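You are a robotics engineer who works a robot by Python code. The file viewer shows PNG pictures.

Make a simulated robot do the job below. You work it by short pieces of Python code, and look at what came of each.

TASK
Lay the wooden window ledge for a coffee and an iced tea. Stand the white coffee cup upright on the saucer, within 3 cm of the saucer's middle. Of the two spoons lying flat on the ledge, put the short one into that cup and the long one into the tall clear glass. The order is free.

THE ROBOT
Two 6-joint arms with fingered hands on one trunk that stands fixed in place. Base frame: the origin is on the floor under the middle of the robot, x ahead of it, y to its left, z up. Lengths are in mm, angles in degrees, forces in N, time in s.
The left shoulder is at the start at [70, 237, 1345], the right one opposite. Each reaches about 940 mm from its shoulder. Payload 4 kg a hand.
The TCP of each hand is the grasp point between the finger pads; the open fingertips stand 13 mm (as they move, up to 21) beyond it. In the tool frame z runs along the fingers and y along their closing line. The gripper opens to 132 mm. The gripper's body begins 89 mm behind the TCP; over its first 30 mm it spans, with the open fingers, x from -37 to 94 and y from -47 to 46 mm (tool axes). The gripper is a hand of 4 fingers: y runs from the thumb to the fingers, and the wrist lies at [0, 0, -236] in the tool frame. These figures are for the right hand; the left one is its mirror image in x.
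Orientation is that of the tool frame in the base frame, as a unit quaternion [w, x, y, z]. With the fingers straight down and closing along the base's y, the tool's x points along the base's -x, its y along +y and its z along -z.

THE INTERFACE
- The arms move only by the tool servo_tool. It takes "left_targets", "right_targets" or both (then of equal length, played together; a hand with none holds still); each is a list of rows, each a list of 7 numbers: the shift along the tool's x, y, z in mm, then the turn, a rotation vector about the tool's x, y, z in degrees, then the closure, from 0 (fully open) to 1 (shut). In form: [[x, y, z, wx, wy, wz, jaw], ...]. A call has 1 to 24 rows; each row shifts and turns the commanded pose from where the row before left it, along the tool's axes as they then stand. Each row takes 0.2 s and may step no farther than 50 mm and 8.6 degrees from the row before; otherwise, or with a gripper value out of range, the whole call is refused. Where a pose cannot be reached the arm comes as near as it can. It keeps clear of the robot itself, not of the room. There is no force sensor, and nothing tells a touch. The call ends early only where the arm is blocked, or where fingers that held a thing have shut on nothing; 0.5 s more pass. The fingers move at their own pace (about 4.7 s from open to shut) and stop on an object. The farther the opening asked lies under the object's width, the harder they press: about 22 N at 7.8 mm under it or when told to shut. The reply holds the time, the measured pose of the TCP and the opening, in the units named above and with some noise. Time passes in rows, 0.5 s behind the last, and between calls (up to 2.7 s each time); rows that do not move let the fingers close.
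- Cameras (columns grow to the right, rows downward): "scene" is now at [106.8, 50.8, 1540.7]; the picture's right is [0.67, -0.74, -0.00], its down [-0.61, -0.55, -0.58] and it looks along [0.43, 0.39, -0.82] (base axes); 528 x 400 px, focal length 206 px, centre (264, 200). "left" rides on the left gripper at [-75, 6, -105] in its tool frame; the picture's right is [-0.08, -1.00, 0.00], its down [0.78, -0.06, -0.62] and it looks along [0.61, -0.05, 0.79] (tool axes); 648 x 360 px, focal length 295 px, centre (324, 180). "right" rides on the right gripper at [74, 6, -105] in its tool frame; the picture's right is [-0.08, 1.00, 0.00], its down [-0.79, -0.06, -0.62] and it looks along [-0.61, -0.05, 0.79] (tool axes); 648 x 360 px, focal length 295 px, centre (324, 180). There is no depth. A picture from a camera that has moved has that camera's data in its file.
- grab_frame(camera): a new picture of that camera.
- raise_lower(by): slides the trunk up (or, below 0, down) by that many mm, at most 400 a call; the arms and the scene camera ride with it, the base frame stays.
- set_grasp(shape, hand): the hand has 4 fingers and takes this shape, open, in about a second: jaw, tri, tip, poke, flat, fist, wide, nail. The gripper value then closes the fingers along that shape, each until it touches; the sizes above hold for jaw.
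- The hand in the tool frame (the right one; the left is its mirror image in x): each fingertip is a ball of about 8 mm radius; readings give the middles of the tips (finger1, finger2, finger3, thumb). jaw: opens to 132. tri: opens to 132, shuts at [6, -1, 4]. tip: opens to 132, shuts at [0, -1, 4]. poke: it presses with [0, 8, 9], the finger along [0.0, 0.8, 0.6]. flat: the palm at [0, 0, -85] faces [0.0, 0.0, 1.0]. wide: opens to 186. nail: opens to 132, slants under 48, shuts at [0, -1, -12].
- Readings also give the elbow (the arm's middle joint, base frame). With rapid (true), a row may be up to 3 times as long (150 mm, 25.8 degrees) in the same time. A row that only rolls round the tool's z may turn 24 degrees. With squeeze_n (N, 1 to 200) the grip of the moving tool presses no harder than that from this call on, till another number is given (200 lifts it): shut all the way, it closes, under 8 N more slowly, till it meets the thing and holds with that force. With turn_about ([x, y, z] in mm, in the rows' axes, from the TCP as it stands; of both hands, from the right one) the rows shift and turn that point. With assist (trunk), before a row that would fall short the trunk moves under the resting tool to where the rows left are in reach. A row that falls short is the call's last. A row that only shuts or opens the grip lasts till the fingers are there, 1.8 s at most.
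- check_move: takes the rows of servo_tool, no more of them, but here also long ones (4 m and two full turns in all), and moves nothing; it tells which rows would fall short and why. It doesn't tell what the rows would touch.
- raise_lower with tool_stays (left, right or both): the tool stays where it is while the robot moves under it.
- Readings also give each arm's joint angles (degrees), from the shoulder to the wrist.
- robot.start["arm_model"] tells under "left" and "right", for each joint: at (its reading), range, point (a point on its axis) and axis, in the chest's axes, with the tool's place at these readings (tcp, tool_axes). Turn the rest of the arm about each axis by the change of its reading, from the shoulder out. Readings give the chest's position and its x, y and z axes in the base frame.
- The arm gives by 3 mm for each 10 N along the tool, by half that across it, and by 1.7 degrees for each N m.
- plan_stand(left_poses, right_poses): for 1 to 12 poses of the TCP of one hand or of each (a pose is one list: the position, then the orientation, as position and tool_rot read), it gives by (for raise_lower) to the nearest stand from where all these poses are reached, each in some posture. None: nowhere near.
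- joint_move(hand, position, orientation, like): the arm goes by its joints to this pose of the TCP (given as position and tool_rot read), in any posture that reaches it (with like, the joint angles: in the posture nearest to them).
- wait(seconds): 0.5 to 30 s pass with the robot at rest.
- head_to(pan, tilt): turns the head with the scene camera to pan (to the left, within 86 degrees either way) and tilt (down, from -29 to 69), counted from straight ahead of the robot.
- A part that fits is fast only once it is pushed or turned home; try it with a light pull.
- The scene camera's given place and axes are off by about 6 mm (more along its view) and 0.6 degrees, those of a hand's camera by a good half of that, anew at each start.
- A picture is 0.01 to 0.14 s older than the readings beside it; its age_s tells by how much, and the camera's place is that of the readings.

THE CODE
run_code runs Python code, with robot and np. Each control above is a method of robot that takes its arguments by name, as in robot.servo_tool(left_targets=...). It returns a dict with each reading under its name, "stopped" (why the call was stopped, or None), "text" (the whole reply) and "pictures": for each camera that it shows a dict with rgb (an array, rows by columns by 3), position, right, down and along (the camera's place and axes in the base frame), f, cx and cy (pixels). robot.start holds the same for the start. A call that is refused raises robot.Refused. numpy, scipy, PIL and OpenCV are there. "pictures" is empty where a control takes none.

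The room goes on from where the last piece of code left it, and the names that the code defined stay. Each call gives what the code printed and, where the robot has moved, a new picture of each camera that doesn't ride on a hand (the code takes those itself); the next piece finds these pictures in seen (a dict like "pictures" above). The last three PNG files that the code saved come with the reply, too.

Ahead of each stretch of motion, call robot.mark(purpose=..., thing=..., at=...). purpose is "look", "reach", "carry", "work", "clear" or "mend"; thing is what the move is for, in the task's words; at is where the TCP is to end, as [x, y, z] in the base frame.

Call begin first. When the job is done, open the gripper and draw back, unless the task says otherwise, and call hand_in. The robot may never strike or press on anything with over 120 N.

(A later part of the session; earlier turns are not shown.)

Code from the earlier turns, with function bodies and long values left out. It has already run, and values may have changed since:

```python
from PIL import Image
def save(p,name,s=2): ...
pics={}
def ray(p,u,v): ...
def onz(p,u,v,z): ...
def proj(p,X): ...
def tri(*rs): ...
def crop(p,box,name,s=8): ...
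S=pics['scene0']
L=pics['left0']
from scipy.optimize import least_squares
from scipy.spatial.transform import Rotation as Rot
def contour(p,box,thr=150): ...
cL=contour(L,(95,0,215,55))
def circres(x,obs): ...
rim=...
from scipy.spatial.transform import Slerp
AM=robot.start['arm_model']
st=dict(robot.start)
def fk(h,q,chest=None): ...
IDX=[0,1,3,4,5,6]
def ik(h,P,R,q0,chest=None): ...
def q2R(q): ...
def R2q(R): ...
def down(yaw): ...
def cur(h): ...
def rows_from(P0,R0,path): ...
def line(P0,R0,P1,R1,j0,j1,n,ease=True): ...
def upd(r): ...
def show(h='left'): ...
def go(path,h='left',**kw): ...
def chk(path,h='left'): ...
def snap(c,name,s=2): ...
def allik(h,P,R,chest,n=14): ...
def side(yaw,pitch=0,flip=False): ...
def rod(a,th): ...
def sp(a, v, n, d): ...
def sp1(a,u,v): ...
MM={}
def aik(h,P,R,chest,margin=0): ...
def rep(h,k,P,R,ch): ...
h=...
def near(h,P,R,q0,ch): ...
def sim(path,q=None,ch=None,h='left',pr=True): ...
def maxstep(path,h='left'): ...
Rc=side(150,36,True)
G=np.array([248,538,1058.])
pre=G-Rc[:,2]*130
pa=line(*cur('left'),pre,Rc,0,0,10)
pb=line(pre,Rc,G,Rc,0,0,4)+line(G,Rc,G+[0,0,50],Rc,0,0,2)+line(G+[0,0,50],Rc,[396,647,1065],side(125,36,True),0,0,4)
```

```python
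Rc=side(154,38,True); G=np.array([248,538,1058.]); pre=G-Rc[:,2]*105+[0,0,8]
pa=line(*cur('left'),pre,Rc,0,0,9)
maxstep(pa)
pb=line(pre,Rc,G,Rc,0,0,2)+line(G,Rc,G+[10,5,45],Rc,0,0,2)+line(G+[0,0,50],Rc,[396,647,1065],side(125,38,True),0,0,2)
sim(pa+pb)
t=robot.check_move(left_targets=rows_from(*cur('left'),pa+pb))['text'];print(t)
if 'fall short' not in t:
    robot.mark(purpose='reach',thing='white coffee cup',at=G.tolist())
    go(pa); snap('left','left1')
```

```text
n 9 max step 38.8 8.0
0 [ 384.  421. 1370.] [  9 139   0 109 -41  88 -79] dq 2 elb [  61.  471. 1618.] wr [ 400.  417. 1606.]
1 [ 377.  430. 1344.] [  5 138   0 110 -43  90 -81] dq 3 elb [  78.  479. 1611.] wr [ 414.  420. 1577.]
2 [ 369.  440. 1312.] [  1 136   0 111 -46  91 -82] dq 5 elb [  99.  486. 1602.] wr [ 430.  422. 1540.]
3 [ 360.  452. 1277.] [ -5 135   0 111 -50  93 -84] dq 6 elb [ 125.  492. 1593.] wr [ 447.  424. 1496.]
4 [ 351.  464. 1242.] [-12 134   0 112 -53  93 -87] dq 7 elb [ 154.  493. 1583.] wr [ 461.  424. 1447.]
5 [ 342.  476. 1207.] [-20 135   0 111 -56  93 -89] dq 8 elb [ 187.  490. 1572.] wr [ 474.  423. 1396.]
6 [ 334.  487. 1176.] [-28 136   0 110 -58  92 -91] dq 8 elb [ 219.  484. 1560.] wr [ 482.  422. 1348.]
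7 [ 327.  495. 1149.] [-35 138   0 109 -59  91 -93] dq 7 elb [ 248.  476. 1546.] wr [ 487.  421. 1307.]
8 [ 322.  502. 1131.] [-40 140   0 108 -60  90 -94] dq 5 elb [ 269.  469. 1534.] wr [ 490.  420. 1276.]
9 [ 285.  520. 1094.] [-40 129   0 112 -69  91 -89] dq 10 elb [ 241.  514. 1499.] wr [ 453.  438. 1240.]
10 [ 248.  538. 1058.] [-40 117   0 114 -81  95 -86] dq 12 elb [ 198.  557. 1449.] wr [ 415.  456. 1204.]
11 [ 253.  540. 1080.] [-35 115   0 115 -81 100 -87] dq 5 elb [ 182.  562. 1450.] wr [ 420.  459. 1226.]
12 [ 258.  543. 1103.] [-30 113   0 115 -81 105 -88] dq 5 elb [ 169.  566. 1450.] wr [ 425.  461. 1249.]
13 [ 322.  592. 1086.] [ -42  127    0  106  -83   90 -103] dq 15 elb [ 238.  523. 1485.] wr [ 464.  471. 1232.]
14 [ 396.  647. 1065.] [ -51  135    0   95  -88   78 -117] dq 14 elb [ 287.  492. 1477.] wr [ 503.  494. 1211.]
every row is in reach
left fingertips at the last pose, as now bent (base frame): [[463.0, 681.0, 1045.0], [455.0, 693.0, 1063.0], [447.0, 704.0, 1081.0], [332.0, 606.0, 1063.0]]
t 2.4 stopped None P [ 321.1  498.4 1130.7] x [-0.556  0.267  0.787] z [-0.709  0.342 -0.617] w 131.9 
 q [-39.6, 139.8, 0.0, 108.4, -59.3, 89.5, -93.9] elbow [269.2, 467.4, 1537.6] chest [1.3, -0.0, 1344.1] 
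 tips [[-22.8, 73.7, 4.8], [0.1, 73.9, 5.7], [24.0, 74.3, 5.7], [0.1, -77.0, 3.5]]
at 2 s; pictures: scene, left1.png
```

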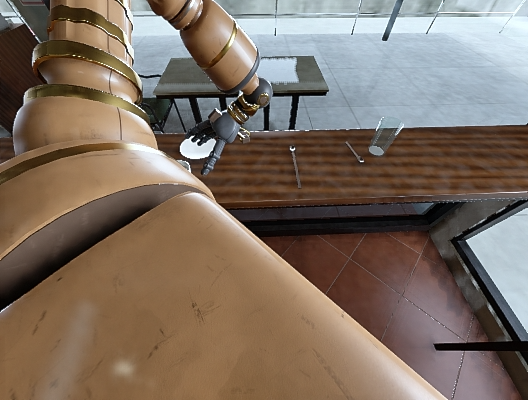

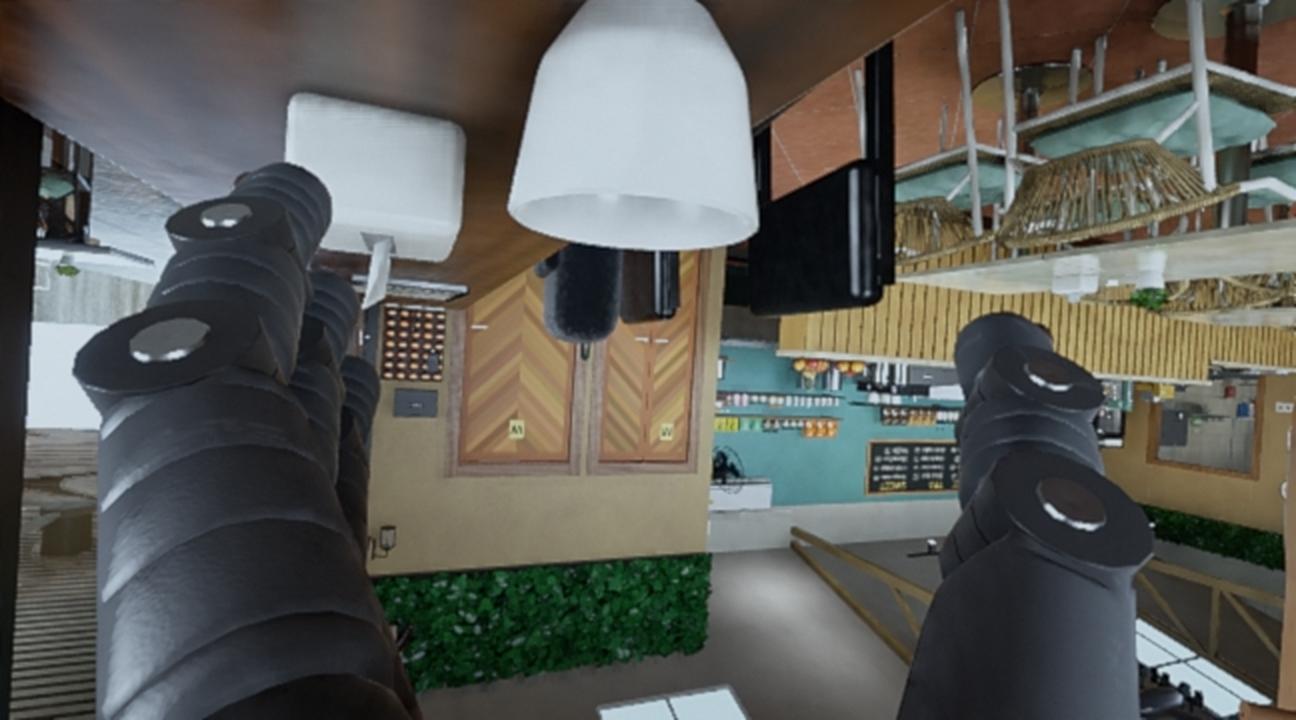

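```python
L1=pics['left1']
rim1=np.array([(509,208),(520,222),(560,238),(620,248),(680,250),(730,244),(758,228),(735,211),(690,199),(630,193),(570,192),(530,196)])/2
def circ_img(x,obs):
    th=np.linspace(0,2*np.pi,1440); C=np.stack([x[0]+x[3]*np.cos(th),x[1]+x[3]*np.sin(th),np.full_like(th,x[2])],1); out=[]
    for p,c in obs:
        uv=proj(p,C); out.append(np.sqrt(((uv[None]-c[:,None])**2).sum(2).min(1)))
    return np.concatenate(out)
r=least_squares(circ_img,[248,538,1088,43],args=([(L,rim),(L1,rim1)],),diff_step=1e-4);print(r.x,r.fun.round(1)); cupc=r.x
def prof(p,c,pts):
    for u,v in pts:
        o,d=ray(p,u,v); t=((c[:2]-o[:2])@d[:2])/(d[:2]@d[:2]); X=o+t*d; print((u,v),'z',X[2].round(1),'r',np.linalg.norm(X[:2]-c[:2]).round(1))
prof(L1,cupc,np.array([(509,208),(758,228),(522,130),(752,140),(538,68),(745,80),(552,43),(732,52),(586,1),(700,1)])/2)
# front edge of ledge in both views
for z in [990,1000,1010,1020]:
    print(z,[onz(L,u,v,z)[:2].sum().round() for u,v in [(436,2),(300,117),(190,200)]],[onz(L1,u/2,v/2,z)[:2].sum().round() for u,v in [(950,2),(860,57),(760,122),(500,288)]], 'back',[onz(L,u,v,z)[:2].sum().round() for u,v in [(35,0),(0,78)]],[onz(L1,u/2,v/2,z)[:2].sum().round() for u,v in [(0,97),(90,150),(180,203)]])
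print(L1['position'])
```

```text
[ 249.34436626  537.80448042 1089.56205496   43.06312799] [0.6 1.3 1.1 0.6 0.3 0.4 0.4 0.5 0.8 0.1 0.2 0.5 0.3 0.2 1.3 0.4 0.1 0.1
 0.5 0.4 0.1 0.3 1.  0.6 0.3]
(np.float64(254.5), np.float64(104.0)) z 1088.5 r 42.7
(np.float64(379.0), np.float64(114.0)) z 1089.1 r 43.3
(np.float64(261.0), np.float64(65.0)) z 1061.7 r 40.1
(np.float64(376.0), np.float64(70.0)) z 1058.9 r 39.4
(np.float64(269.0), np.float64(34.0)) z 1039.8 r 36.1
(np.float64(372.5), np.float64(40.0)) z 1038.0 r 35.7
(np.float64(276.0), np.float64(21.5)) z 1030.2 r 32.0
(np.float64(366.0), np.float64(26.0)) z 1027.9 r 30.7
(np.float64(293.0), np.float64(0.5)) z 1013.3 r 21.3
(np.float64(350.0), np.float64(0.5)) z 1009.5 r 18.5
990 [np.float64(664.0), np.float64(659.0), np.float64(678.0)] [np.float64(623.0), np.float64(625.0), np.float64(624.0), np.float64(627.0)] back [np.float64(1209.0), np.float64(1205.0)] [np.float64(1254.0), np.float64(1250.0), np.float64(1245.0)]
1000 [np.float64(669.0), np.float64(664.0), np.float64(683.0)] [np.float64(641.0), np.float64(643.0), np.float64(642.0), np.float64(645.0)] back [np.float64(1203.0), np.float64(1198.0)] [np.float64(1229.0), np.float64(1225.0), np.float64(1220.0)]
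1010 [np.float64(673.0), np.float64(668.0), np.float64(687.0)] [np.float64(659.0), np.float64(661.0), np.float64(660.0), np.float64(662.0)] back [np.float64(1196.0), np.float64(1192.0)] [np.float64(1203.0), np.float64(1201.0), np.float64(1196.0)]
1020 [np.float64(677.0), np.float64(672.0), np.float64(691.0)] [np.float64(677.0), np.float64(679.0), np.float64(678.0), np.float64(680.0)] back [np.float64(1190.0), np.float64(1186.0)] [np.float64(1178.0), np.float64(1176.0), np.float64(1171.0)]
[ 437.3  448.9 1136.6]
at 2 s; pictures: none, as the robot has not moved
```

```python
def camR(p): return np.stack([p['right'],p['down'],p['along']],1)
Ps,Rs=np.array(robot.start['left_position']),q2R(robot.start['left_tool_rot'])
print(Rs.T@(L['position']-Ps)); print(Rs.T@camR(L))
P,R=cur('left'); print(R.T@(L1['position']-P)); print(R.T@camR(L1)); print(Rc.T@(L1['position']-pre)); print(Rc.T@camR(L1))
for i in range(3):
    r=robot.grab_frame(camera='left'); print(r.keys(), r['pictures']['left']['position'],r['pictures']['left']['along'])
print(robot.check_move(left_targets=[[0,0,0,0,0,0,0]]))
print(pre+Rc@np.array(st['left_fingertips'][1]),P+R@np.array(st['left_fingertips'][1]))
print(fk('left',st['left_joint angles'])[0])
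```

```text
[ -72.18885541    7.2        -105.64458886]
[[-7.65994468e-02  7.85832630e-01  6.13624971e-01]
 [-9.97100000e-01 -6.02000000e-02 -4.74000000e-02]
 [-3.53199447e-04 -6.15529567e-01  7.88128825e-01]]
[ -73.14817524    5.84643129 -102.96923667]
[[-0.07757533  0.78518723  0.61439682]
 [-0.9970288  -0.06203458 -0.04656269]
 [ 0.00151757 -0.61613494  0.78758278]]
[ -73.16317984    2.90110856 -103.31800855]
[[-0.08139386  0.78563399  0.61333098]
 [-0.99672406 -0.06311773 -0.05137754]
 [-0.001688   -0.61545506  0.78811397]]
dict_keys(['stopped', 'text', 'taken', 'pictures']) [ 437.3  448.9 1136.6] [-0.9201  0.3916 -0.0019]
dict_keys(['stopped', 'text', 'taken', 'pictures']) [ 437.3  448.9 1136.6] [-0.9201  0.3916 -0.0019]
dict_keys(['stopped', 'text', 'taken', 'pictures']) [ 437.3  448.9 1136.6] [-0.9201  0.3916 -0.0019]
{'stopped': None, 'text': 'every row is in reach\nleft fingertips at the last pose, as now bent (base frame): [[364.0, 564.0, 1110.0], [351.0, 570.0, 1128.0], [339.0, 576.0, 1146.0], [286.0, 435.0, 1129.0]]', 'every row is in reach': '', 'left fingertips at the last pose, as now bent (base frame)': [[364.0, 564.0, 1110.0], [351.0, 570.0, 1128.0], [339.0, 576.0, 1146.0], [286.0, 435.0, 1129.0]], 'pictures': {}}
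[ 350.67044828  570.14555989 1127.21398558] [ 349.07798518  566.95426117 1127.34506035]
[ 321.28107592  498.51190291 1130.7740425 ]
at 2 s; pictures: scene
```

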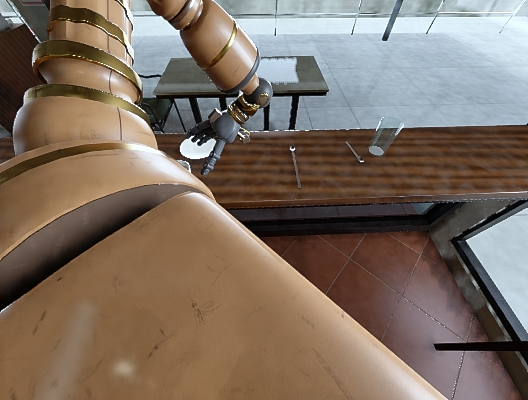

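```python
cmd=[pre.copy(),Rc.copy()]
def go(path,h='left',**kw):
    rows=rows_from(*cmd,path)
    r=robot.servo_tool(**{h+'_targets':rows},**kw); upd(r); cmd[:]=[np.array(path[-1][0],float),path[-1][1]]; show(h)
    P,R=cur(h); print(' err',(P-cmd[0]).round(1),np.degrees(Rot.from_matrix(R@cmd[1].T).as_rotvec()).round(2)); 
    if r['stopped']: print(r['text'])
    return r
def chk(path,h='left'):
    t=robot.check_move(**{h+'_targets':rows_from(*cmd,path)})['text']; print(t); return 'fall short' not in t
def maxstep(path):
    r=np.array(rows_from(*cmd,path)); print('n',len(r),'max step',np.linalg.norm(r[:,:3],axis=1).max().round(1),np.linalg.norm(r[:,3:6],axis=1).max().round(1))
G=np.array([250.5,537.5,1062.])
pa=line(*cmd,G,Rc,0,0.16,5)
maxstep(pa)
if chk(pa):
    robot.mark(purpose='reach',thing='white coffee cup',at=G.tolist())
    r=go(pa+[(G,Rc,0.55)],squeeze_n=16); print(r['text']); snap('left','left2')
```

```text
n 5 max step 26.2 0.0
every row is in reach
left fingertips at the last pose, as now bent (base frame): [[293.0, 599.0, 1042.0], [280.0, 606.0, 1060.0], [267.0, 612.0, 1078.0], [215.0, 471.0, 1060.0]]
t 5.5 stopped None P [ 250.9  536.3 1062.8] x [-0.557  0.269  0.786] z [-0.707  0.343 -0.618] w 69.4 
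 q [-38.9, 117.4, 0.0, 114.2, -79.7, 95.6, -86.0] elbow [195.8, 554.4, 1452.6] chest [1.3, 0.3, 1344.1] 
 tips [[-22.9, 37.3, 5.1], [0.8, 41.2, 5.6], [23.2, 39.4, 5.2], [0.6, -47.3, 4.1]]
 err [ 0.4 -1.2  0.8] [-0.04 -0.17  0.16]
clock: 5.5
left_position: [250.9, 536.3, 1062.8]
left_tool_rot: [-0.426, 0.201, 0.877, 0.098]
left_gripper_width: 69.4
left_shape: jaw
left_fingertips: [[-22.9, 37.3, 5.1], [0.8, 41.2, 5.6], [23.2, 39.4, 5.2], [0.6, -47.3, 4.1]]
left_joint angles: [-38.9, 117.4, 0.0, 114.2, -79.7, 95.6, -86.0]
left_elbow: [195.8, 554.4, 1452.6]
right_position: [434.0, -370.1, 1296.9]
right_tool_rot: [0.0, 0.0, 1.0, 0.001]
right_gripper_width: 132.2
right_shape: jaw
right_fingertips: [[22.6, 73.7, 4.9], [-0.2, 73.7, 4.5], [-22.7, 74.3, 5.1], [0.5, -75.2, 4.6]]
right_joint angles: [-2.6, 146.7, 0.0, 114.6, -36.4, 67.0, 104.3]
right_elbow: [114.7, -434.5, 1644.7]
left joints allow a turn about the tool's z of: [80.0, -250.0]
trunk travel left (down, up): [-827.0, 113.0]
chest position: [1.3, 0.3, 1344.1]
chest axes: [[1.0, 0.0001, -0.0003], [-0.0001, 1.0, -0.0001], [0.0003, 0.0001, 1.0]]
head pan, tilt: [42.0, 54.8]
at 5 s; pictures: scene, left2.png
```

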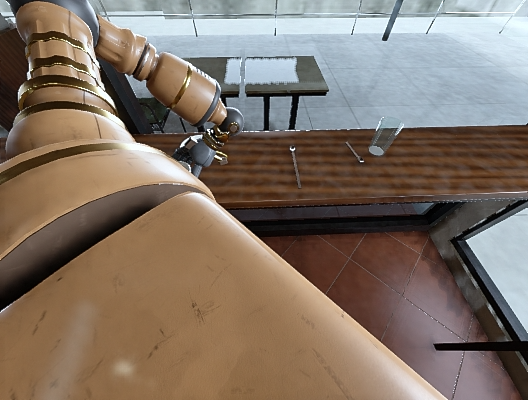

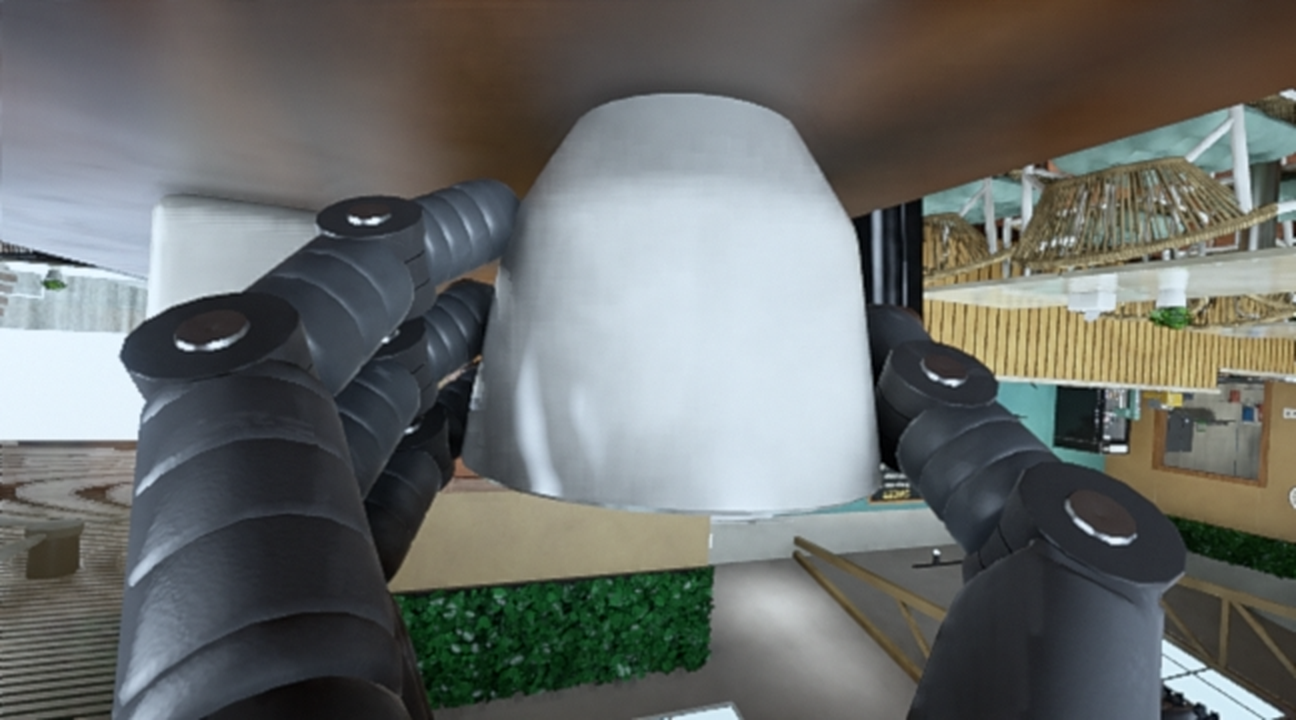

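```python
L2=pics['left2']; P,R=cur('left'); print(R.T@(L2['position']-P),L2['position'])
prof(L2,cupc,np.array([(463,460),(880,485),(580,118),(792,122),(520,205),(855,220)])/2)
o,d=ray(L2,680/2,93/2); dist=np.linalg.norm(cupc[:2]-o[:2])
for rb in [21,23]: print('base z',(o+d*(dist-rb)/np.linalg.norm(d[:2])))
Gm=P.copy()
def bez(ctrl,Rs_,j0,j1,n,ease=0.5,rt=(0,1)):
    from math import comb
    ctrl=np.array(ctrl,float); k=len(ctrl)-1; T=np.linspace(0,1,400)
    C=sum(comb(k,i)*((1-T)**(k-i)*T**i)[:,None]*ctrl[i] for i in range(k+1))
    s=np.r_[0,np.cumsum(np.linalg.norm(np.diff(C,axis=0),axis=1))]; s/=s[-1]
    sl=Slerp(np.linspace(0,1,len(Rs_)),Rot.from_matrix(Rs_)); out=[]
    for i in range(1,n+1):
        t=i/n; t=min(1,(1-ease)*t+ease*(3*t*t-2*t**3))
        out.append((np.array([np.interp(t,s,C[:,a]) for a in range(3)]),sl(np.clip((t-rt[0])/(rt[1]-rt[0]),0,1)).as_matrix(),j0+(j1-j0)*t))
    return out
Rs2=side(126,38,True); T=np.array([396,647,1062+32.])
pa=bez([G,G+[0,0,70],T+[-60,-45,25],T],[Rc,Rs2],.55,.55,10,ease=.8,rt=(.1,1))
maxstep(pa); sim(pa)
if chk(pa):
    robot.mark(purpose='carry',thing='white coffee cup',at=[396,647,1067])
    go(pa); snap('left','left3')
```

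```text
[ -73.84047311    7.23412318 -104.26419324] [ 368.9  487.2 1069.2]
(np.float64(231.5), np.float64(230.0)) z 1091.1 r 37.8
(np.float64(440.0), np.float64(242.5)) z 1089.9 r 48.4
(np.float64(290.0), np.float64(59.0)) z 1017.6 r 18.1
(np.float64(396.0), np.float64(61.0)) z 1017.3 r 27.7
(np.float64(260.0), np.float64(102.5)) z 1038.1 r 29.5
(np.float64(427.5), np.float64(110.0)) z 1038.9 r 41.2
base z [ 267.60307592  526.97025628 1019.43432808]
base z [ 269.464735    526.23934901 1020.34893349]
n 10 max step 29.4 4.3
0 [ 251.  538. 1071.] [-37 116   0 115 -80  98 -86] dq 2 elb [ 190.  559. 1451.] wr [ 419.  456. 1217.]
1 [ 255.  541. 1087.] [-34 115   0 115 -81 101 -87] dq 4 elb [ 180.  563. 1452.] wr [ 422.  457. 1233.]
2 [ 269.  551. 1103.] [-32 116   0 114 -82 102 -91] dq 4 elb [ 181.  559. 1462.] wr [ 430.  458. 1249.]
3 [ 289.  567. 1112.] [-33 120   0 112 -83 100 -97] dq 5 elb [ 195.  547. 1478.] wr [ 444.  462. 1257.]
4 [ 313.  584. 1114.] [ -36  124    0  109  -83   97 -102] dq 6 elb [ 213.  534. 1489.] wr [ 459.  469. 1259.]
5 [ 336.  602. 1112.] [ -38  127    0  105  -84   93 -107] dq 5 elb [ 230.  522. 1495.] wr [ 473.  476. 1257.]
6 [ 358.  618. 1107.] [ -41  130    0  102  -85   89 -112] dq 4 elb [ 246.  512. 1496.] wr [ 485.  483. 1253.]
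7 [ 376.  632. 1102.] [ -44  132    0   99  -86   86 -115] dq 3 elb [ 258.  505. 1494.] wr [ 495.  489. 1247.]
8 [ 389.  642. 1097.] [ -46  133    0   97  -87   83 -117] dq 2 elb [ 267.  500. 1492.] wr [ 502.  494. 1242.]
9 [ 396.  647. 1094.] [ -47  133    0   96  -87   82 -118] dq 1 elb [ 271.  498. 1490.] wr [ 506.  496. 1240.]
every row is in reach
left fingertips at the last pose, as now bent (base frame): [[432.0, 661.0, 1074.0], [427.0, 674.0, 1092.0], [418.0, 685.0, 1110.0], [356.0, 621.0, 1092.0]]
t 8.3 stopped None P [ 396.8  646.6 1096.4] x [-0.36   0.499  0.789] z [-0.463  0.638 -0.615] w 65.0 
 q [-46.5, 133.3, 0.0, 95.4, -87.4, 82.3, -118.7] elbow [271.8, 495.3, 1492.1] chest [1.6, 0.4, 1344.1] 
 tips [[-23.3, 32.2, 4.8], [-0.6, 40.7, 5.0], [22.8, 39.3, 4.5], [0.6, -46.2, 3.1]]
 err [ 0.8 -0.4  2.4] [-0.01  0.1  -0.12]
at 8 s; pictures: scene, left3.png
```

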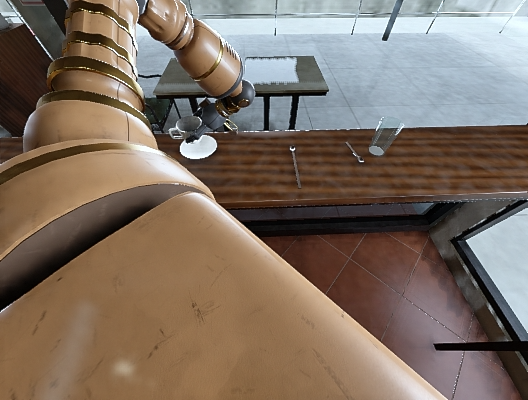

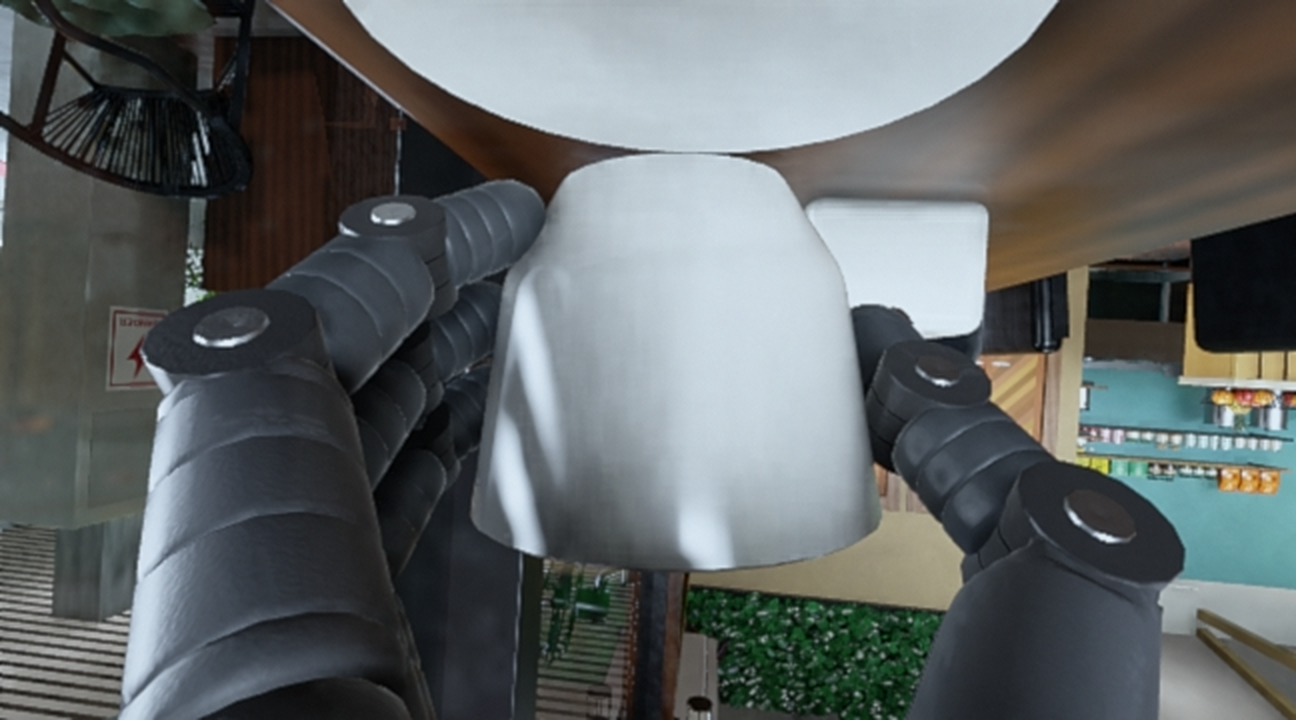

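```python
from scipy.spatial import ConvexHull
L3=pics['left3']; S3=snap('scene','scene3',0); L3b=snap('left','left3b',0)
print(np.abs(L3b['rgb'].astype(int)-L3['rgb']).mean())
sil1=np.array([(509,208),(520,222),(560,238),(620,248),(680,250),(730,244),(758,228),(522,130),(752,140),(538,68),(745,80),(552,43),(732,52),(586,1),(700,1),(570,20),(716,25)])/2
sil2=np.array([(463,460),(475,477),(520,492),(600,506),(700,516),(780,515),(850,503),(880,485),(872,370),(862,270),(855,225),(825,172),(792,122),(760,104),(720,95),(680,93),(620,100),(580,118),(550,160),(520,205),(500,265),(480,365)])/2
sil3=np.array([(472,518),(490,540),(540,555),(620,568),(700,570),(780,562),(850,543),(880,515),(870,430),(857,340),(843,277),(826,246),(800,205),(780,173),(750,159),(690,153),(620,157),(575,171),(548,218),(525,255),(505,280),(493,360),(481,450)])/2
def cuppts(pose,sh):
    H,rb,r1,r2,r3=sh
    hs=[0,29,50,60,H]; rs=[43.1,r1,r2,r3,rb]; th=np.linspace(0,2*np.pi,72,endpoint=False)
    X=np.concatenate([np.stack([r*np.cos(th),r*np.sin(th),np.full_like(th,-h)],1) for h,r in zip(hs,rs)])
    return X@Rot.from_rotvec(np.radians([pose[3],pose[4],0])).as_matrix().T+pose[:3]
def silres(p,X,c):
    eq=ConvexHull(proj(p,X)).equations; return (c@eq[:,:2].T+eq[:,2]).max(1)
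def f(x):
    sh=x[:5]
    return np.r_[silres(L1,cuppts(np.r_[cupc[:3],0,0],sh),sil1),silres(L2,cuppts(x[5:10],sh),sil2),silres(L3,cuppts(x[10:15],sh),sil3)]
r=least_squares(f,[77,21,39.7,35.9,31.4,247,533,1090,.1,.1,394,645,1130,.1,.1],loss='soft_l1'); x=r.x
print(x[:5].round(1),x[5:10].round(1),x[10:].round(1),r.fun.round(1))
cupsh=x[:5];cp3=x[10:]
sau3=np.array([(345,2),(390,50),(450,90),(520,122),(600,143),(690,152),(780,146),(870,128),(950,96),(1020,46),(1055,3)])/2
r=least_squares(circ_img,[396,647,1023,70],args=([(L,cL[::40]),(L3,sau3)],),diff_step=1e-4);print('saucer',r.x,r.fun.round(1)); sauc=r.x
from PIL import ImageDraw
def overlay(p,box,name,s,Xs):
    im=Image.fromarray(p['rgb']).crop(box); im=im.resize((im.width*s,im.height*s),Image.BICUBIC); d=ImageDraw.Draw(im)
    for u,v in (proj(p,Xs)-box[:2])*s: d.ellipse([u-1.5,v-1.5,u+1.5,v+1.5],fill=(255,0,0))
    im.save(name)
X=cuppts(cp3,cupsh); overlay(S3,(160,95,250,170),'a.png',12,np.r_[X[:72],X[-72:]])
```

```text
4.939570473251028
[69.9 24.2 39.8 36.  29.2] [ 2.4750e+02  5.3240e+02  1.0908e+03  1.0000e-01 -6.0000e-01] [ 388.4  646.5 1133.1    2.6   -2.6] [-0.5 -1.3 -0.4 -0.1 -0.1 -0.5  0.3  0.1 -0.3 -0.1 -0.1 -0.   0.1 -0.4
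  0.8 -0.1 -0.2  0.3  0.6 -0.1 -0.5  0.5  0.2 -1.3 -0.1 -0.3  0.4  0.4
  0.7 -0.3  0.1  0.1 -0.3 -0.5  0.2  0.2 -0.6  0.3 -0.1  0.7  1.  -0.2
  0.5  0.4 -0.6 -1.8 -0.4  0.1  0.5 -0.1 -0.2  0.1  0.6  0.5 -0.4  0.1
  0.4 -2.4 -2.4  1.  -0.4 -0. ]
saucer [ 397.18817629  643.1472857  1033.36561504   68.47084649] [0.3 0.2 0.2 0.2 0.1 0.1 0.1 0.2 0.5 0.4 0.1 0.1 0.2 0.1 0.2 0.2 0.4 0.2
 0.1 0.2 0.8 0.1 0.6 0.6 0.2]
at 8 s; pictures: a.png
```

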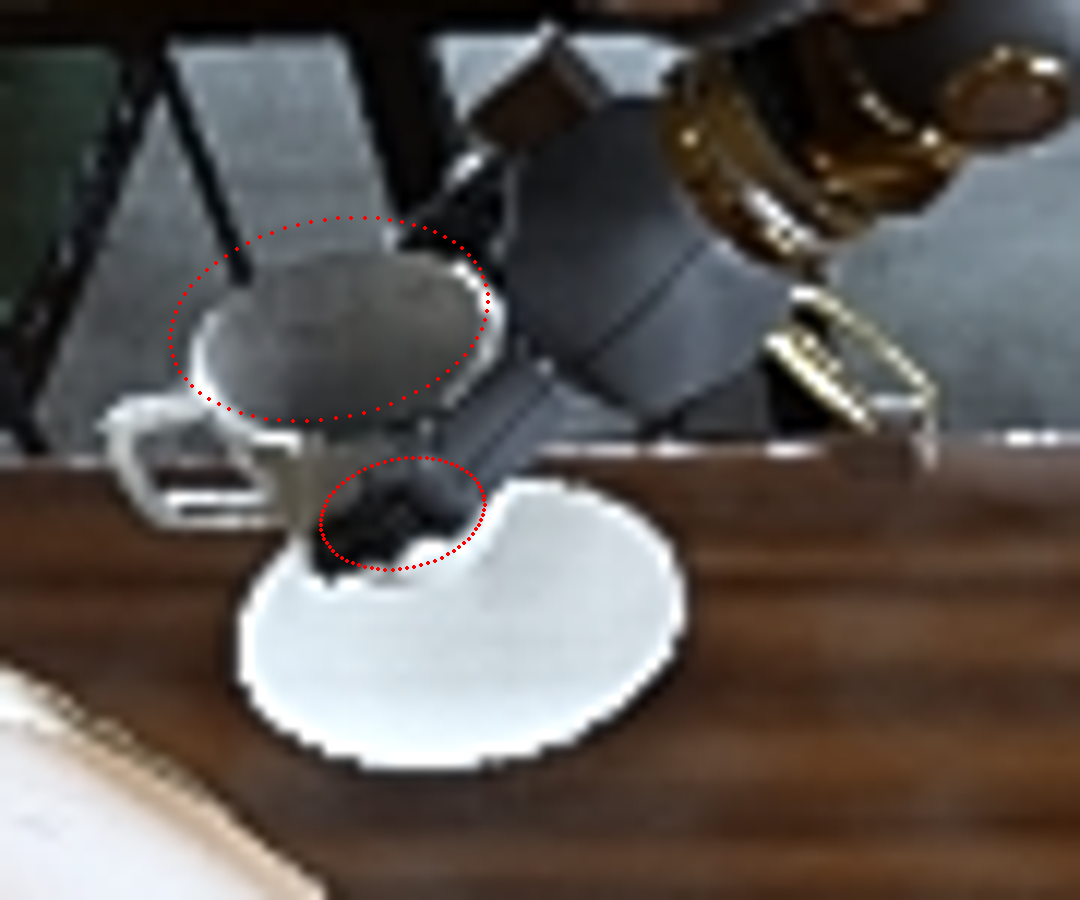

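```python
P,R=cur('left')
base=cuppts(cp3,cupsh)[-72:].mean(0); print(base)
dR=Rot.from_rotvec(np.radians([-1.3,1.3,0])).as_matrix()
Pn=np.array([397,643.5,1027.])+dR@(P-base); Rn=dR@cmd[1]
T=Pn-np.array([0.5,-0.5,1.2]); print(T)
pa=line(*cmd,T,Rn,.55,.55,4)
if chk(pa):
    robot.mark(purpose='carry',thing='white coffee cup',at=T.tolist())
    go(pa); snap('left','left4')
```

```text
[ 391.6091139   649.73153295 1063.4079122 ]
[ 402.43879434  641.61637529 1058.72838759]
every row is in reach
left fingertips at the last pose, as now bent (base frame): [[434.0, 652.0, 1038.0], [433.0, 668.0, 1055.0], [424.0, 680.0, 1073.0], [364.0, 617.0, 1059.0]]
t 9.5 stopped None P [ 403.   641.6 1061.1] x [-0.344  0.519  0.783] z [-0.475  0.623 -0.621] w 65.1 
 q [-53.8, 137.3, 0.0, 91.7, -82.8, 77.2, -119.2] elbow [299.7, 480.6, 1473.8] chest [1.1, 0.4, 1344.2] 
 tips [[-23.3, 32.2, 4.8], [-0.6, 40.7, 5.0], [22.8, 39.3, 4.5], [0.6, -46.2, 3.1]]
 err [ 0.6 -0.   2.4] [-0.14 -0.07 -0.11]
at 9 s; pictures: scene, left4.png
```

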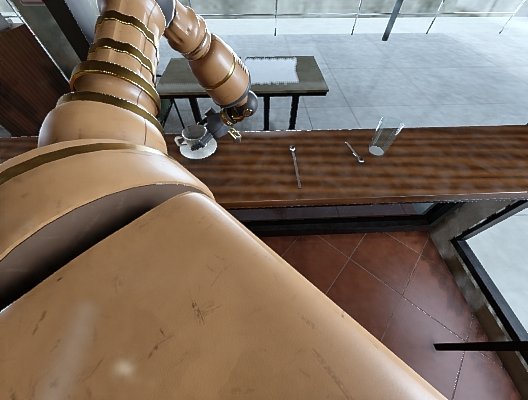

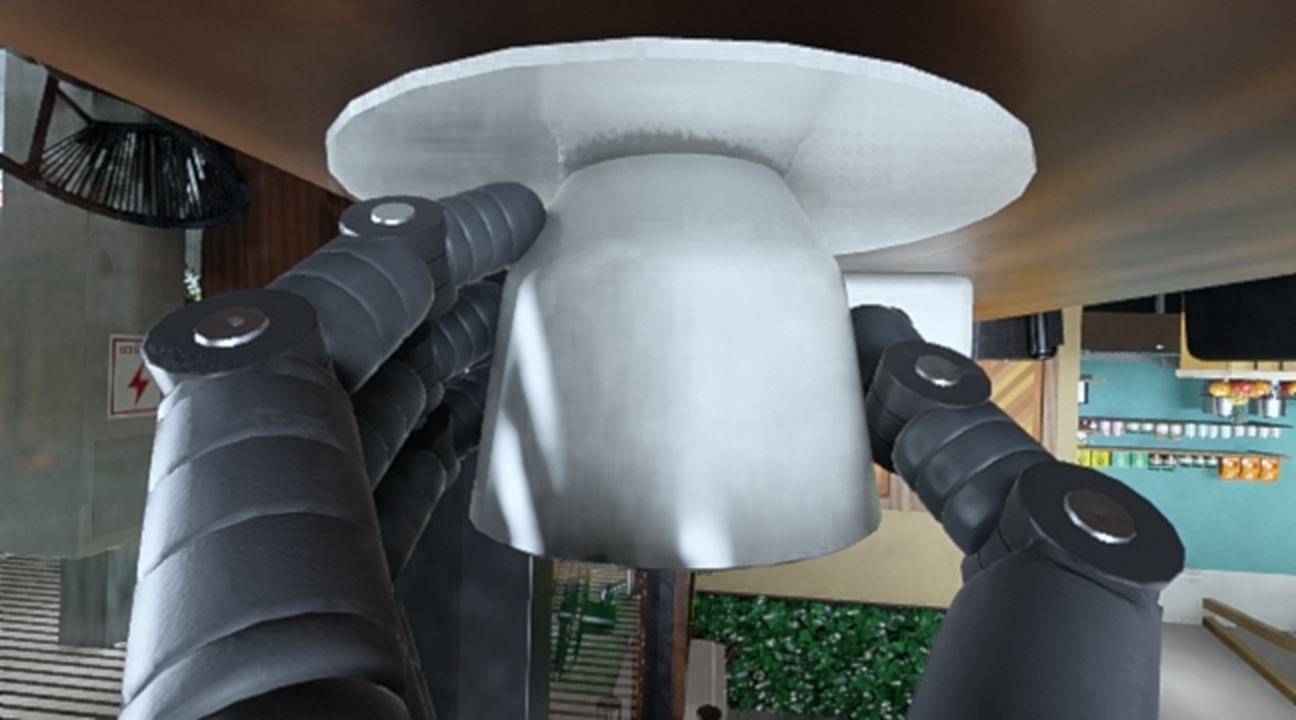

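```python
z=1021
for n,(u,v) in dict(longbowl=(292.3,145),longend=(300,188.5),shortbowl=(362.3,162.5),shortend=(346,142),glass=(376.3,150.8),back1=(150,133.5),back2=(400,128),front1=(230,203),front2=(520,191),sauc=(198.5,147)).items(): print(n,onz(S,u,v,z).round())
def handpts(P,R):
    pts=[[x,y,z] for x in(-40,40) for y in(-85,111) for z in (13,-90)]+[[-94,y,-105] for y in(-47,46)]
    return np.array(pts)@R.T+P
def jsim(qs,ch,n=8):
    for a,b in zip(qs[:-1],qs[1:]):
        a=np.array(a,float);b=np.array(b,float); A=fk('left',a,ch)[0];B=fk('left',b,ch)[0]
        for t in np.linspace(0,1,n+1):
            q=a+(b-a)*t; P,R,pts=fk('left',q,ch); H=handpts(P,R); s=np.clip((P-A)@(B-A)/((B-A)@(B-A)),0,1)
            print(q.round().astype(int),P.round(),'dev',np.linalg.norm(P-A-s*(B-A)).round(),'win',((1175-H[:,:2].sum(1).max())/1.414).round(),'low',H[:,2].min().round(),'z',R[:,2].round(2),'wr',pts[5].round(),'elb',pts[3].round())
        print()
for yaw in [44]:
  for pit,dz in [(90,0),(87,0),(85,0),(80,40),(75,80),(65,120),(55,150)]:
    rep('left',f'long p{pit} dz{dz}',[530,277,1030+dz],side(yaw,pit,True),1457)
qa=st['left_joint angles']; qb=[q for q in aik('left',[500,260,1150],side(44,55,True),1457) if q[5]<0][0]
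jsim([qa,qb],1457)
```

```text
longbowl [ 642.  388. 1021.]
longend [ 491.  241. 1021.]
shortbowl [ 734.  146. 1021.]
shortend [ 795.  245. 1021.]
glass [ 826.  136. 1021.]
back1 [ 316.  854. 1021.]
back2 [1022.  124. 1021.]
front1 [ 301.  366. 1021.]
front2 [ 952. -287. 1021.]
sauc [ 396.  645. 1021.]
   left long p55 dz150 [ 15 -17   0 126 138 107 109] elb [ 191.  132. 1135.]
   left long p55 dz150 [  15  -17    0  126  -42 -107  -71] elb [ 191.  132. 1135.]
Traceback (most recent call last):
  File "code17", line 17, in <module>
    qa=st['left_joint angles']; qb=[q for q in aik('left',[500,260,1150],side(44,55,True),1457) if q[5]<0][0]
                                   ~~~~~~~~~~~~~~~~~~~~~~~~~~~~~~~~~~~~~~~~~~~~~~~~~~~~~~~~~~~~~~~~~~~~~~~^^^
IndexError: list index out of range
at 9 s; pictures: none, as the robot has not moved
```

```python
def fam(P,R,ch):
    sv=MM['left']; MM['left']=(*sv[:3],np.array([[-66,170],[-40,90],[0,0],[10,150],[-100,100],[-180,0],[-999,999]]),*sv[4:])
    s=aik('left',P,R,ch); MM['left']=sv; return s[0] if s else None
def tilt(R,ax,ay=0): return R@Rot.from_rotvec(np.radians([ax,ay,0])).as_matrix()
E=np.array([491,241,1030.]); dl=np.array([np.cos(np.radians(44.2)),np.sin(np.radians(44.2)),0])
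for tx in [0,-8,8]:
  print('tx',tx, tilt(down(44),tx)[:,2].round(2))
  for s in [30,50,70,90,110,130]:
    print(s,[ (ty,round(float(fam(E+dl*s,tilt(down(44),tx,ty),1457)[5]),1)) for ty in [-30,-20,-10,0,10,20,30,40]])
```

```text
tx 0 [ 0.  0. -1.]
30 [(-30, -127.7), (-20, -126.0), (-10, -123.7), (0, -119.9), (10, -113.7), (20, -104.3), (30, -91.6), (40, -76.7)]
50 [(-30, -126.6), (-20, -124.8), (-10, -122.4), (0, -118.7), (10, -113.1), (20, -104.5), (30, -92.8), (40, -78.9)]
70 [(-30, -125.3), (-20, -123.4), (-10, -121.0), (0, -117.5), (10, -112.1), (20, -104.3), (30, -93.6), (40, -80.6)]
90 [(-30, -123.8), (-20, -122.0), (-10, -119.5), (0, -116.1), (10, -111.0), (20, -103.7), (30, -93.8), (40, -81.7)]
110 [(-30, -121.9), (-20, -120.4), (-10, -118.0), (0, -114.6), (10, -109.8), (20, -102.9), (30, -93.7), (40, -82.3)]
130 [(-30, -119.6), (-20, -118.6), (-10, -116.3), (0, -113.0), (10, -108.3), (20, -101.9), (30, -93.2), (40, -82.5)]
tx -8 [ 0.1  -0.1  -0.99]
30 [(-30, -121.8), (-20, -119.6), (-10, -117.2), (0, -114.0), (10, -108.9), (20, -100.5), (30, -88.6), (40, -73.9)]
50 [(-30, -121.1), (-20, -118.7), (-10, -116.1), (0, -112.8), (10, -107.9), (20, -100.4), (30, -89.5), (40, -75.9)]
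70 [(-30, -120.3), (-20, -117.8), (-10, -115.0), (0, -111.6), (10, -106.9), (20, -99.9), (30, -89.9), (40, -77.2)]
90 [(-30, -119.4), (-20, -116.8), (-10, -113.8), (0, -110.3), (10, -105.7), (20, -99.1), (30, -89.9), (40, -78.1)]
110 [(-30, -118.2), (-20, -115.6), (-10, -112.6), (0, -109.0), (10, -104.4), (20, -98.1), (30, -89.5), (40, -78.4)]
130 [(-30, -116.7), (-20, -114.4), (-10, -111.3), (0, -107.6), (10, -103.0), (20, -97.0), (30, -88.8), (40, -78.4)]
tx 8 [-0.1   0.1  -0.99]
30 [(-30, -132.2), (-20, -130.7), (-10, -128.1), (0, -123.7), (10, -116.6), (20, -106.5), (30, -93.7), (40, -79.3)]
50 [(-30, -130.6), (-20, -129.2), (-10, -126.7), (0, -122.6), (10, -116.2), (20, -107.0), (30, -95.1), (40, -81.6)]
70 [(-30, -128.8), (-20, -127.5), (-10, -125.2), (0, -121.4), (10, -115.5), (20, -107.0), (30, -96.0), (40, -83.3)]
90 [(-30, -126.7), (-20, -125.7), (-10, -123.5), (0, -119.9), (10, -114.5), (20, -106.7), (30, -96.4), (40, -84.4)]
110 [(-30, -124.1), (-20, -123.7), (-10, -121.7), (0, -118.3), (10, -113.2), (20, -106.0), (30, -96.5), (40, -85.2)]
130 [(-30, -120.7), (-20, -121.3), (-10, -119.7), (0, -116.6), (10, -111.8), (20, -105.1), (30, -96.2), (40, -85.5)]
at 9 s; pictures: none, as the robot has not moved
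```

```python
prof(S,np.array([826,136]),[(383,117.5),(404,125),(368.8,149),(384,153)])
qa=st['left_joint angles']
qb=fam([520,300,1130],tilt(down(44),0,30),1457); print(qb)
jsim([qa,qb],1457)
qa2=near('left',[400,600,1190],side(130,45,True),np.array(qa),1457);print(qa2)
jsim([qa2,qb],1457)
```

```text
(383, 117.5) z 1146.1 r 33.6
(404, 125) z 1144.7 r 33.1
(368.8, 149) z 1016.8 r 26.5
(384, 153) z 1024.6 r 26.7
[  11.50281893   -5.6738237     0.          123.90093004  -27.69925248
 -110.04991224  -61.50420117]
[ -54  137    0   92  -83   77 -119] [ 404.  642. 1174.] dev 0.0 win -24.0 low 1132.0 z [-0.48  0.62 -0.62] wr [ 517.  494. 1321.] elb [ 302.  480. 1588.]
[ -46  119    0   96  -76   54 -112] [ 415.  585. 1083.] dev 84.0 win 7.0 low 1058.0 z [-0.18  0.16 -0.97] wr [ 457.  547. 1312.] elb [ 219.  549. 1558.]
[ -37  102    0  100  -69   30 -105] [ 485.  509. 1066.] dev 95.0 win 11.0 low 1024.0 z [ 0.33 -0.22 -0.92] wr [ 407.  562. 1283.] elb [ 139.  588. 1495.]
[-29  84   0 104 -62   7 -98] [ 565.  471. 1121.] dev 101.0 win -2.0 low 1031.0 z [ 0.79 -0.3  -0.53] wr [ 377.  543. 1247.] elb [  79.  593. 1408.]
[-21  66   0 108 -55 -16 -90] [ 606.  488. 1194.] dev 149.0 win -11.0 low 1077.0 z [ 0.99 -0.03 -0.1 ] wr [ 370.  496. 1217.] elb [  47.  564. 1309.]
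[-13  48   0 112 -48 -40 -83] [ 598.  525. 1225.] dev 163.0 win 5.0 low 1105.0 z [0.91 0.4  0.08] wr [ 383.  430. 1206.] elb [  47.  503. 1216.]
[ -5  30   0 116 -41 -63 -76] [ 568.  525. 1196.] dev 125.0 win 35.0 low 1083.0 z [ 0.69  0.71 -0.11] wr [ 405.  356. 1223.] elb [  76.  417. 1146.]
[  3  12   0 120 -35 -87 -69] [ 542.  448. 1144.] dev 68.0 win 92.0 low 1064.0 z [ 0.49  0.7  -0.52] wr [ 426.  282. 1267.] elb [ 123.  313. 1110.]
[  12   -6    0  124  -28 -110  -62] [ 520.  300. 1130.] dev 0.0 win 208.0 low 1099.0 z [ 0.36  0.35 -0.87] wr [ 435.  218. 1335.] elb [ 173.  202. 1114.]

[ -46.37635606  136.42858157    0.           98.17309787  -78.85891685
   76.86613292 -114.4673909 ]
[ -46  136    0   98  -79   77 -114] [ 400.  600. 1190.] dev 0.0 win 10.0 low 1153.0 z [-0.45  0.54 -0.71] wr [ 508.  472. 1357.] elb [ 280.  484. 1614.]
[ -39  119    0  101  -72   54 -108] [ 429.  533. 1108.] dev 68.0 win 30.0 low 1088.0 z [-0.12  0.06 -0.99] wr [ 457.  519. 1342.] elb [ 204.  551. 1571.]
[ -32  101    0  105  -66   30 -101] [ 506.  458. 1106.] dev 69.0 win 33.0 low 1051.0 z [ 0.39 -0.32 -0.86] wr [ 415.  534. 1311.] elb [ 133.  589. 1498.]
[-25  83   0 108 -60   7 -95] [ 583.  431. 1170.] dev 109.0 win 15.0 low 1071.0 z [ 0.82 -0.37 -0.44] wr [ 389.  519. 1274.] elb [  81.  593. 1405.]
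[-17  65   0 111 -53 -17 -88] [ 618.  461. 1240.] dev 175.0 win -1.0 low 1123.0 z [ 1.   -0.07 -0.01] wr [ 383.  478. 1244.] elb [  56.  563. 1306.]
[-10  48   0 114 -47 -40 -81] [ 608.  509. 1261.] dev 188.0 win 8.0 low 1134.0 z [0.92 0.38 0.13] wr [ 391.  419. 1231.] elb [  59.  502. 1214.]
[ -3  30   0 117 -40 -63 -75] [ 576.  516. 1220.] dev 144.0 win 37.0 low 1110.0 z [ 0.71  0.7  -0.09] wr [ 409.  351. 1241.] elb [  86.  415. 1145.]
[  4  12   0 121 -34 -87 -68] [ 547.  444. 1156.] dev 79.0 win 91.0 low 1079.0 z [ 0.51  0.69 -0.51] wr [ 426.  281. 1277.] elb [ 128.  312. 1110.]
[  12   -6    0  124  -28 -110  -62] [ 520.  300. 1130.] dev 0.0 win 208.0 low 1099.0 z [ 0.36  0.35 -0.87] wr [ 435.  218. 1335.] elb [ 173.  202. 1114.]
at 9 s; pictures: none, as the robot has not moved
```

```python
from scipy.optimize import minimize
def ffk(q,ch):
    ax,pt,at,rg,tcp,R0=MM['left']; R=np.eye(3);t=np.zeros(3)
    for i in IDX:
        Ri=rod(ax[i],np.radians(q[i]-at[i])); t=R@(pt[i]-Ri@pt[i])+t; R=R@Ri
    return R@tcp+t+[1.2,.3,ch],R@R0
def full(x):
    q=np.zeros(7);q[IDX]=x;return q
q0=np.array(st['left_joint angles']); qC=fam([530,290,1100],tilt(down(44),0,22),1457);print(qC)
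def cost(x,pr=False):
    qs=[q0,full(x[:6]),full(x[6:]),qC]; c=0;pen=0
    for k,(a,b) in enumerate(zip(qs[:-1],qs[1:])):
        prev=None; A=ffk(a,1457)[0];B=ffk(b,1457)[0]
        for t in np.linspace(0,1,9 if k else 4):
            P,R=ffk(a+(b-a)*t,1457); H=handpts(P,R); w=(1165-H[:,:2].sum(1).max())/1.414
            if k: pen+=max(0,60-w)**2
            pen+=max(0,[1130,1110,1060][k]-H[:,2].min())**2+max(0,380-P[0])**2
            if k==1:
                s=np.clip((P-A)@(B-A)/((B-A)@(B-A)),0,1); pen+=max(0,np.linalg.norm(P-A-s*(B-A))-120)**2+max(0,min(A[2],B[2])-25-P[2])**2
            if prev: c+=np.linalg.norm(P-prev[0])+150*np.arccos(np.clip((np.trace(R.T@prev[1])-1)/2,-1,1))
            prev=(P,R)
    return c+pen*.2
bd=[(-60,0),(105,144),(80,135),(-120,0),(15,110),(-165,0)]+[(-30,40),(0,75),(80,135),(-120,60),(-110,-18),(-165,60)]
r=minimize(cost,np.r_[np.array([-35,125,0,110,-80,75,-110])[IDX],np.array([-5,25,0,125,-60,-20,-70])[IDX]],bounds=bd,method='L-BFGS-B',options=dict(maxiter=60,eps=1e-3))
qA,qB=full(r.x[:6]),full(r.x[6:]);print(r.fun)
jsim([q0,qA,qB,qC],1457,6)
```

```text
[  14.12309268   -2.12902021    0.          117.07913944  -18.8728361
 -113.80776435  -56.0997409 ]
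1430.7983545978266
[ -54  137    0   92  -83   77 -119] [ 404.  642. 1174.] dev 0.0 win -24.0 low 1132.0 z [-0.48  0.62 -0.62] wr [ 517.  494. 1321.] elb [ 302.  480. 1588.]
[ -50  137    0   94  -74   71 -114] [ 414.  599. 1164.] dev 22.0 win 3.0 low 1127.0 z [-0.44  0.47 -0.77] wr [ 518.  488. 1345.] elb [ 292.  481. 1603.]
[ -46  137    0   95  -64   65 -109] [ 431.  553. 1162.] dev 36.0 win 15.0 low 1128.0 z [-0.37  0.3  -0.88] wr [ 518.  481. 1370.] elb [ 281.  482. 1617.]
[ -42  137    0   97  -55   60 -104] [ 454.  506. 1168.] dev 42.0 win 26.0 low 1144.0 z [-0.27  0.13 -0.95] wr [ 517.  474. 1394.] elb [ 269.  483. 1630.]
[-38 137   0  99 -46  54 -99] [ 479.  461. 1184.] dev 37.0 win 39.0 low 1159.0 z [-0.15 -0.03 -0.99] wr [ 514.  467. 1418.] elb [ 256.  484. 1643.]
[-34 136   0 101 -37  48 -94] [ 508.  419. 1209.] dev 23.0 win 54.0 low 1176.0 z [-0.01 -0.17 -0.98] wr [ 510.  460. 1441.] elb [ 242.  484. 1654.]
[-30 136   0 103 -27  42 -89] [ 536.  383. 1241.] dev 0.0 win 67.0 low 1190.0 z [ 0.13 -0.3  -0.95] wr [ 505.  453. 1465.] elb [ 228.  485. 1665.]

[-30 136   0 103 -27  42 -89] [ 536.  383. 1241.] dev 0.0 win 67.0 low 1190.0 z [ 0.13 -0.3  -0.95] wr [ 505.  453. 1465.] elb [ 228.  485. 1665.]
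[-27 114   0 108 -26  26 -89] [ 553.  370. 1221.] dev 16.0 win 68.0 low 1131.0 z [ 0.44 -0.52 -0.73] wr [ 449.  492. 1394.] elb [ 167.  563. 1575.]
[-24  93   0 114 -25  10 -88] [ 572.  359. 1220.] dev 30.0 win 88.0 low 1109.0 z [ 0.72 -0.54 -0.44] wr [ 402.  487. 1323.] elb [ 107.  595. 1461.]
[-21  71   0 119 -24  -5 -88] [ 583.  357. 1226.] dev 42.0 win 114.0 low 1112.0 z [ 0.91 -0.37 -0.17] wr [ 368.  445. 1267.] elb [  59.  576. 1339.]
[-18  50   0 124 -22 -21 -88] [ 582.  359. 1227.] dev 41.0 win 101.0 low 1108.0 z [ 0.99 -0.1  -0.04] wr [ 347.  383. 1237.] elb [  29.  510. 1227.]
[-15  28   0 130 -21 -37 -88] [ 570.  351. 1215.] dev 27.0 win 115.0 low 1108.0 z [ 0.98  0.15 -0.09] wr [ 337.  314. 1236.] elb [  19.  405. 1144.]
[-12   6   0 135 -20 -53 -88] [ 549.  318. 1198.] dev 0.0 win 160.0 low 1120.0 z [ 0.92  0.28 -0.27] wr [ 331.  253. 1261.] elb [  28.  277. 1102.]

[-12   6   0 135 -20 -53 -88] [ 549.  318. 1198.] dev 0.0 win 160.0 low 1120.0 z [ 0.92  0.28 -0.27] wr [ 331.  253. 1261.] elb [  28.  277. 1102.]
[ -8   5   0 132 -20 -63 -83] [ 556.  327. 1169.] dev 20.0 win 144.0 low 1102.0 z [ 0.85  0.32 -0.41] wr [ 354.  250. 1266.] elb [  55.  268. 1099.]
[ -3   4   0 129 -19 -73 -77] [ 558.  330. 1144.] dev 32.0 win 138.0 low 1088.0 z [ 0.76  0.35 -0.54] wr [ 377.  247. 1273.] elb [  82.  259. 1098.]
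[  1   2   0 126 -19 -83 -72] [ 556.  327. 1124.] dev 35.0 win 143.0 low 1078.0 z [ 0.66  0.35 -0.66] wr [ 400.  244. 1281.] elb [ 109.  250. 1100.]
[  5   1   0 123 -19 -94 -67] [ 550.  319. 1109.] dev 31.0 win 157.0 low 1072.0 z [ 0.54  0.34 -0.77] wr [ 423.  239. 1292.] elb [ 136.  242. 1104.]
[  10   -1    0  120  -19 -104  -61] [ 542.  307. 1101.] dev 19.0 win 179.0 low 1069.0 z [ 0.41  0.31 -0.86] wr [ 445.  234. 1304.] elb [ 163.  233. 1110.]
[  14   -2    0  117  -19 -114  -56] [ 530.  290. 1100.] dev 0.0 win 208.0 low 1073.0 z [ 0.27  0.26 -0.93] wr [ 466.  228. 1319.] elb [ 189.  224. 1118.]
at 9 s; pictures: none, as the robot has not moved
```

```python
P,R=cmd
Pd=P+[0,0,-2.8]; Pu=P+[0,0,6]-R[:,1]*2
robot.mark(purpose='carry',thing='white coffee cup',at=Pd.tolist())
go([(Pd,R,.55)])
robot.mark(purpose='clear',thing='white coffee cup',at=(Pu+[0,0,113]).tolist())
go([(Pd,R,.42)]+line(Pd,R,Pu,R,.2,.19,4))
snap('left','left5');
```

```text
t 10.0 stopped None P [ 402.6  641.2 1060.5] x [-0.344  0.516  0.785] z [-0.48   0.622 -0.619] w 64.9 
 q [-54.2, 137.4, 0.0, 91.4, -82.6, 77.0, -119.5] elbow [305.3, 478.7, 1473.6] chest [0.5, -1.3, 1346.0] 
 tips [[-23.3, 32.2, 4.8], [-0.6, 40.7, 5.0], [22.8, 39.3, 4.5], [0.6, -46.2, 3.1]]
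 err [ 0.2 -0.4  4.6] [-0.05  0.12  0.16]
t 12.3 stopped None P [ 399.2  640.1 1065.2] x [-0.347  0.515  0.784] z [-0.48  0.62 -0.62] w 106.5 
 q [-52.6, 136.6, 0.0, 92.7, -83.4, 77.9, -119.0] elbow [296.3, 481.5, 1478.2] chest [-0.6, 1.2, 1344.0] 
 tips [[-22.5, 60.7, 5.1], [0.2, 60.6, 6.0], [22.9, 60.9, 4.9], [0.3, -62.3, 4.4]]
 err [-1.6 -0.3  0.4] [-0.07 -0.04  0.28]
at 12 s; pictures: scene, left5.png
```

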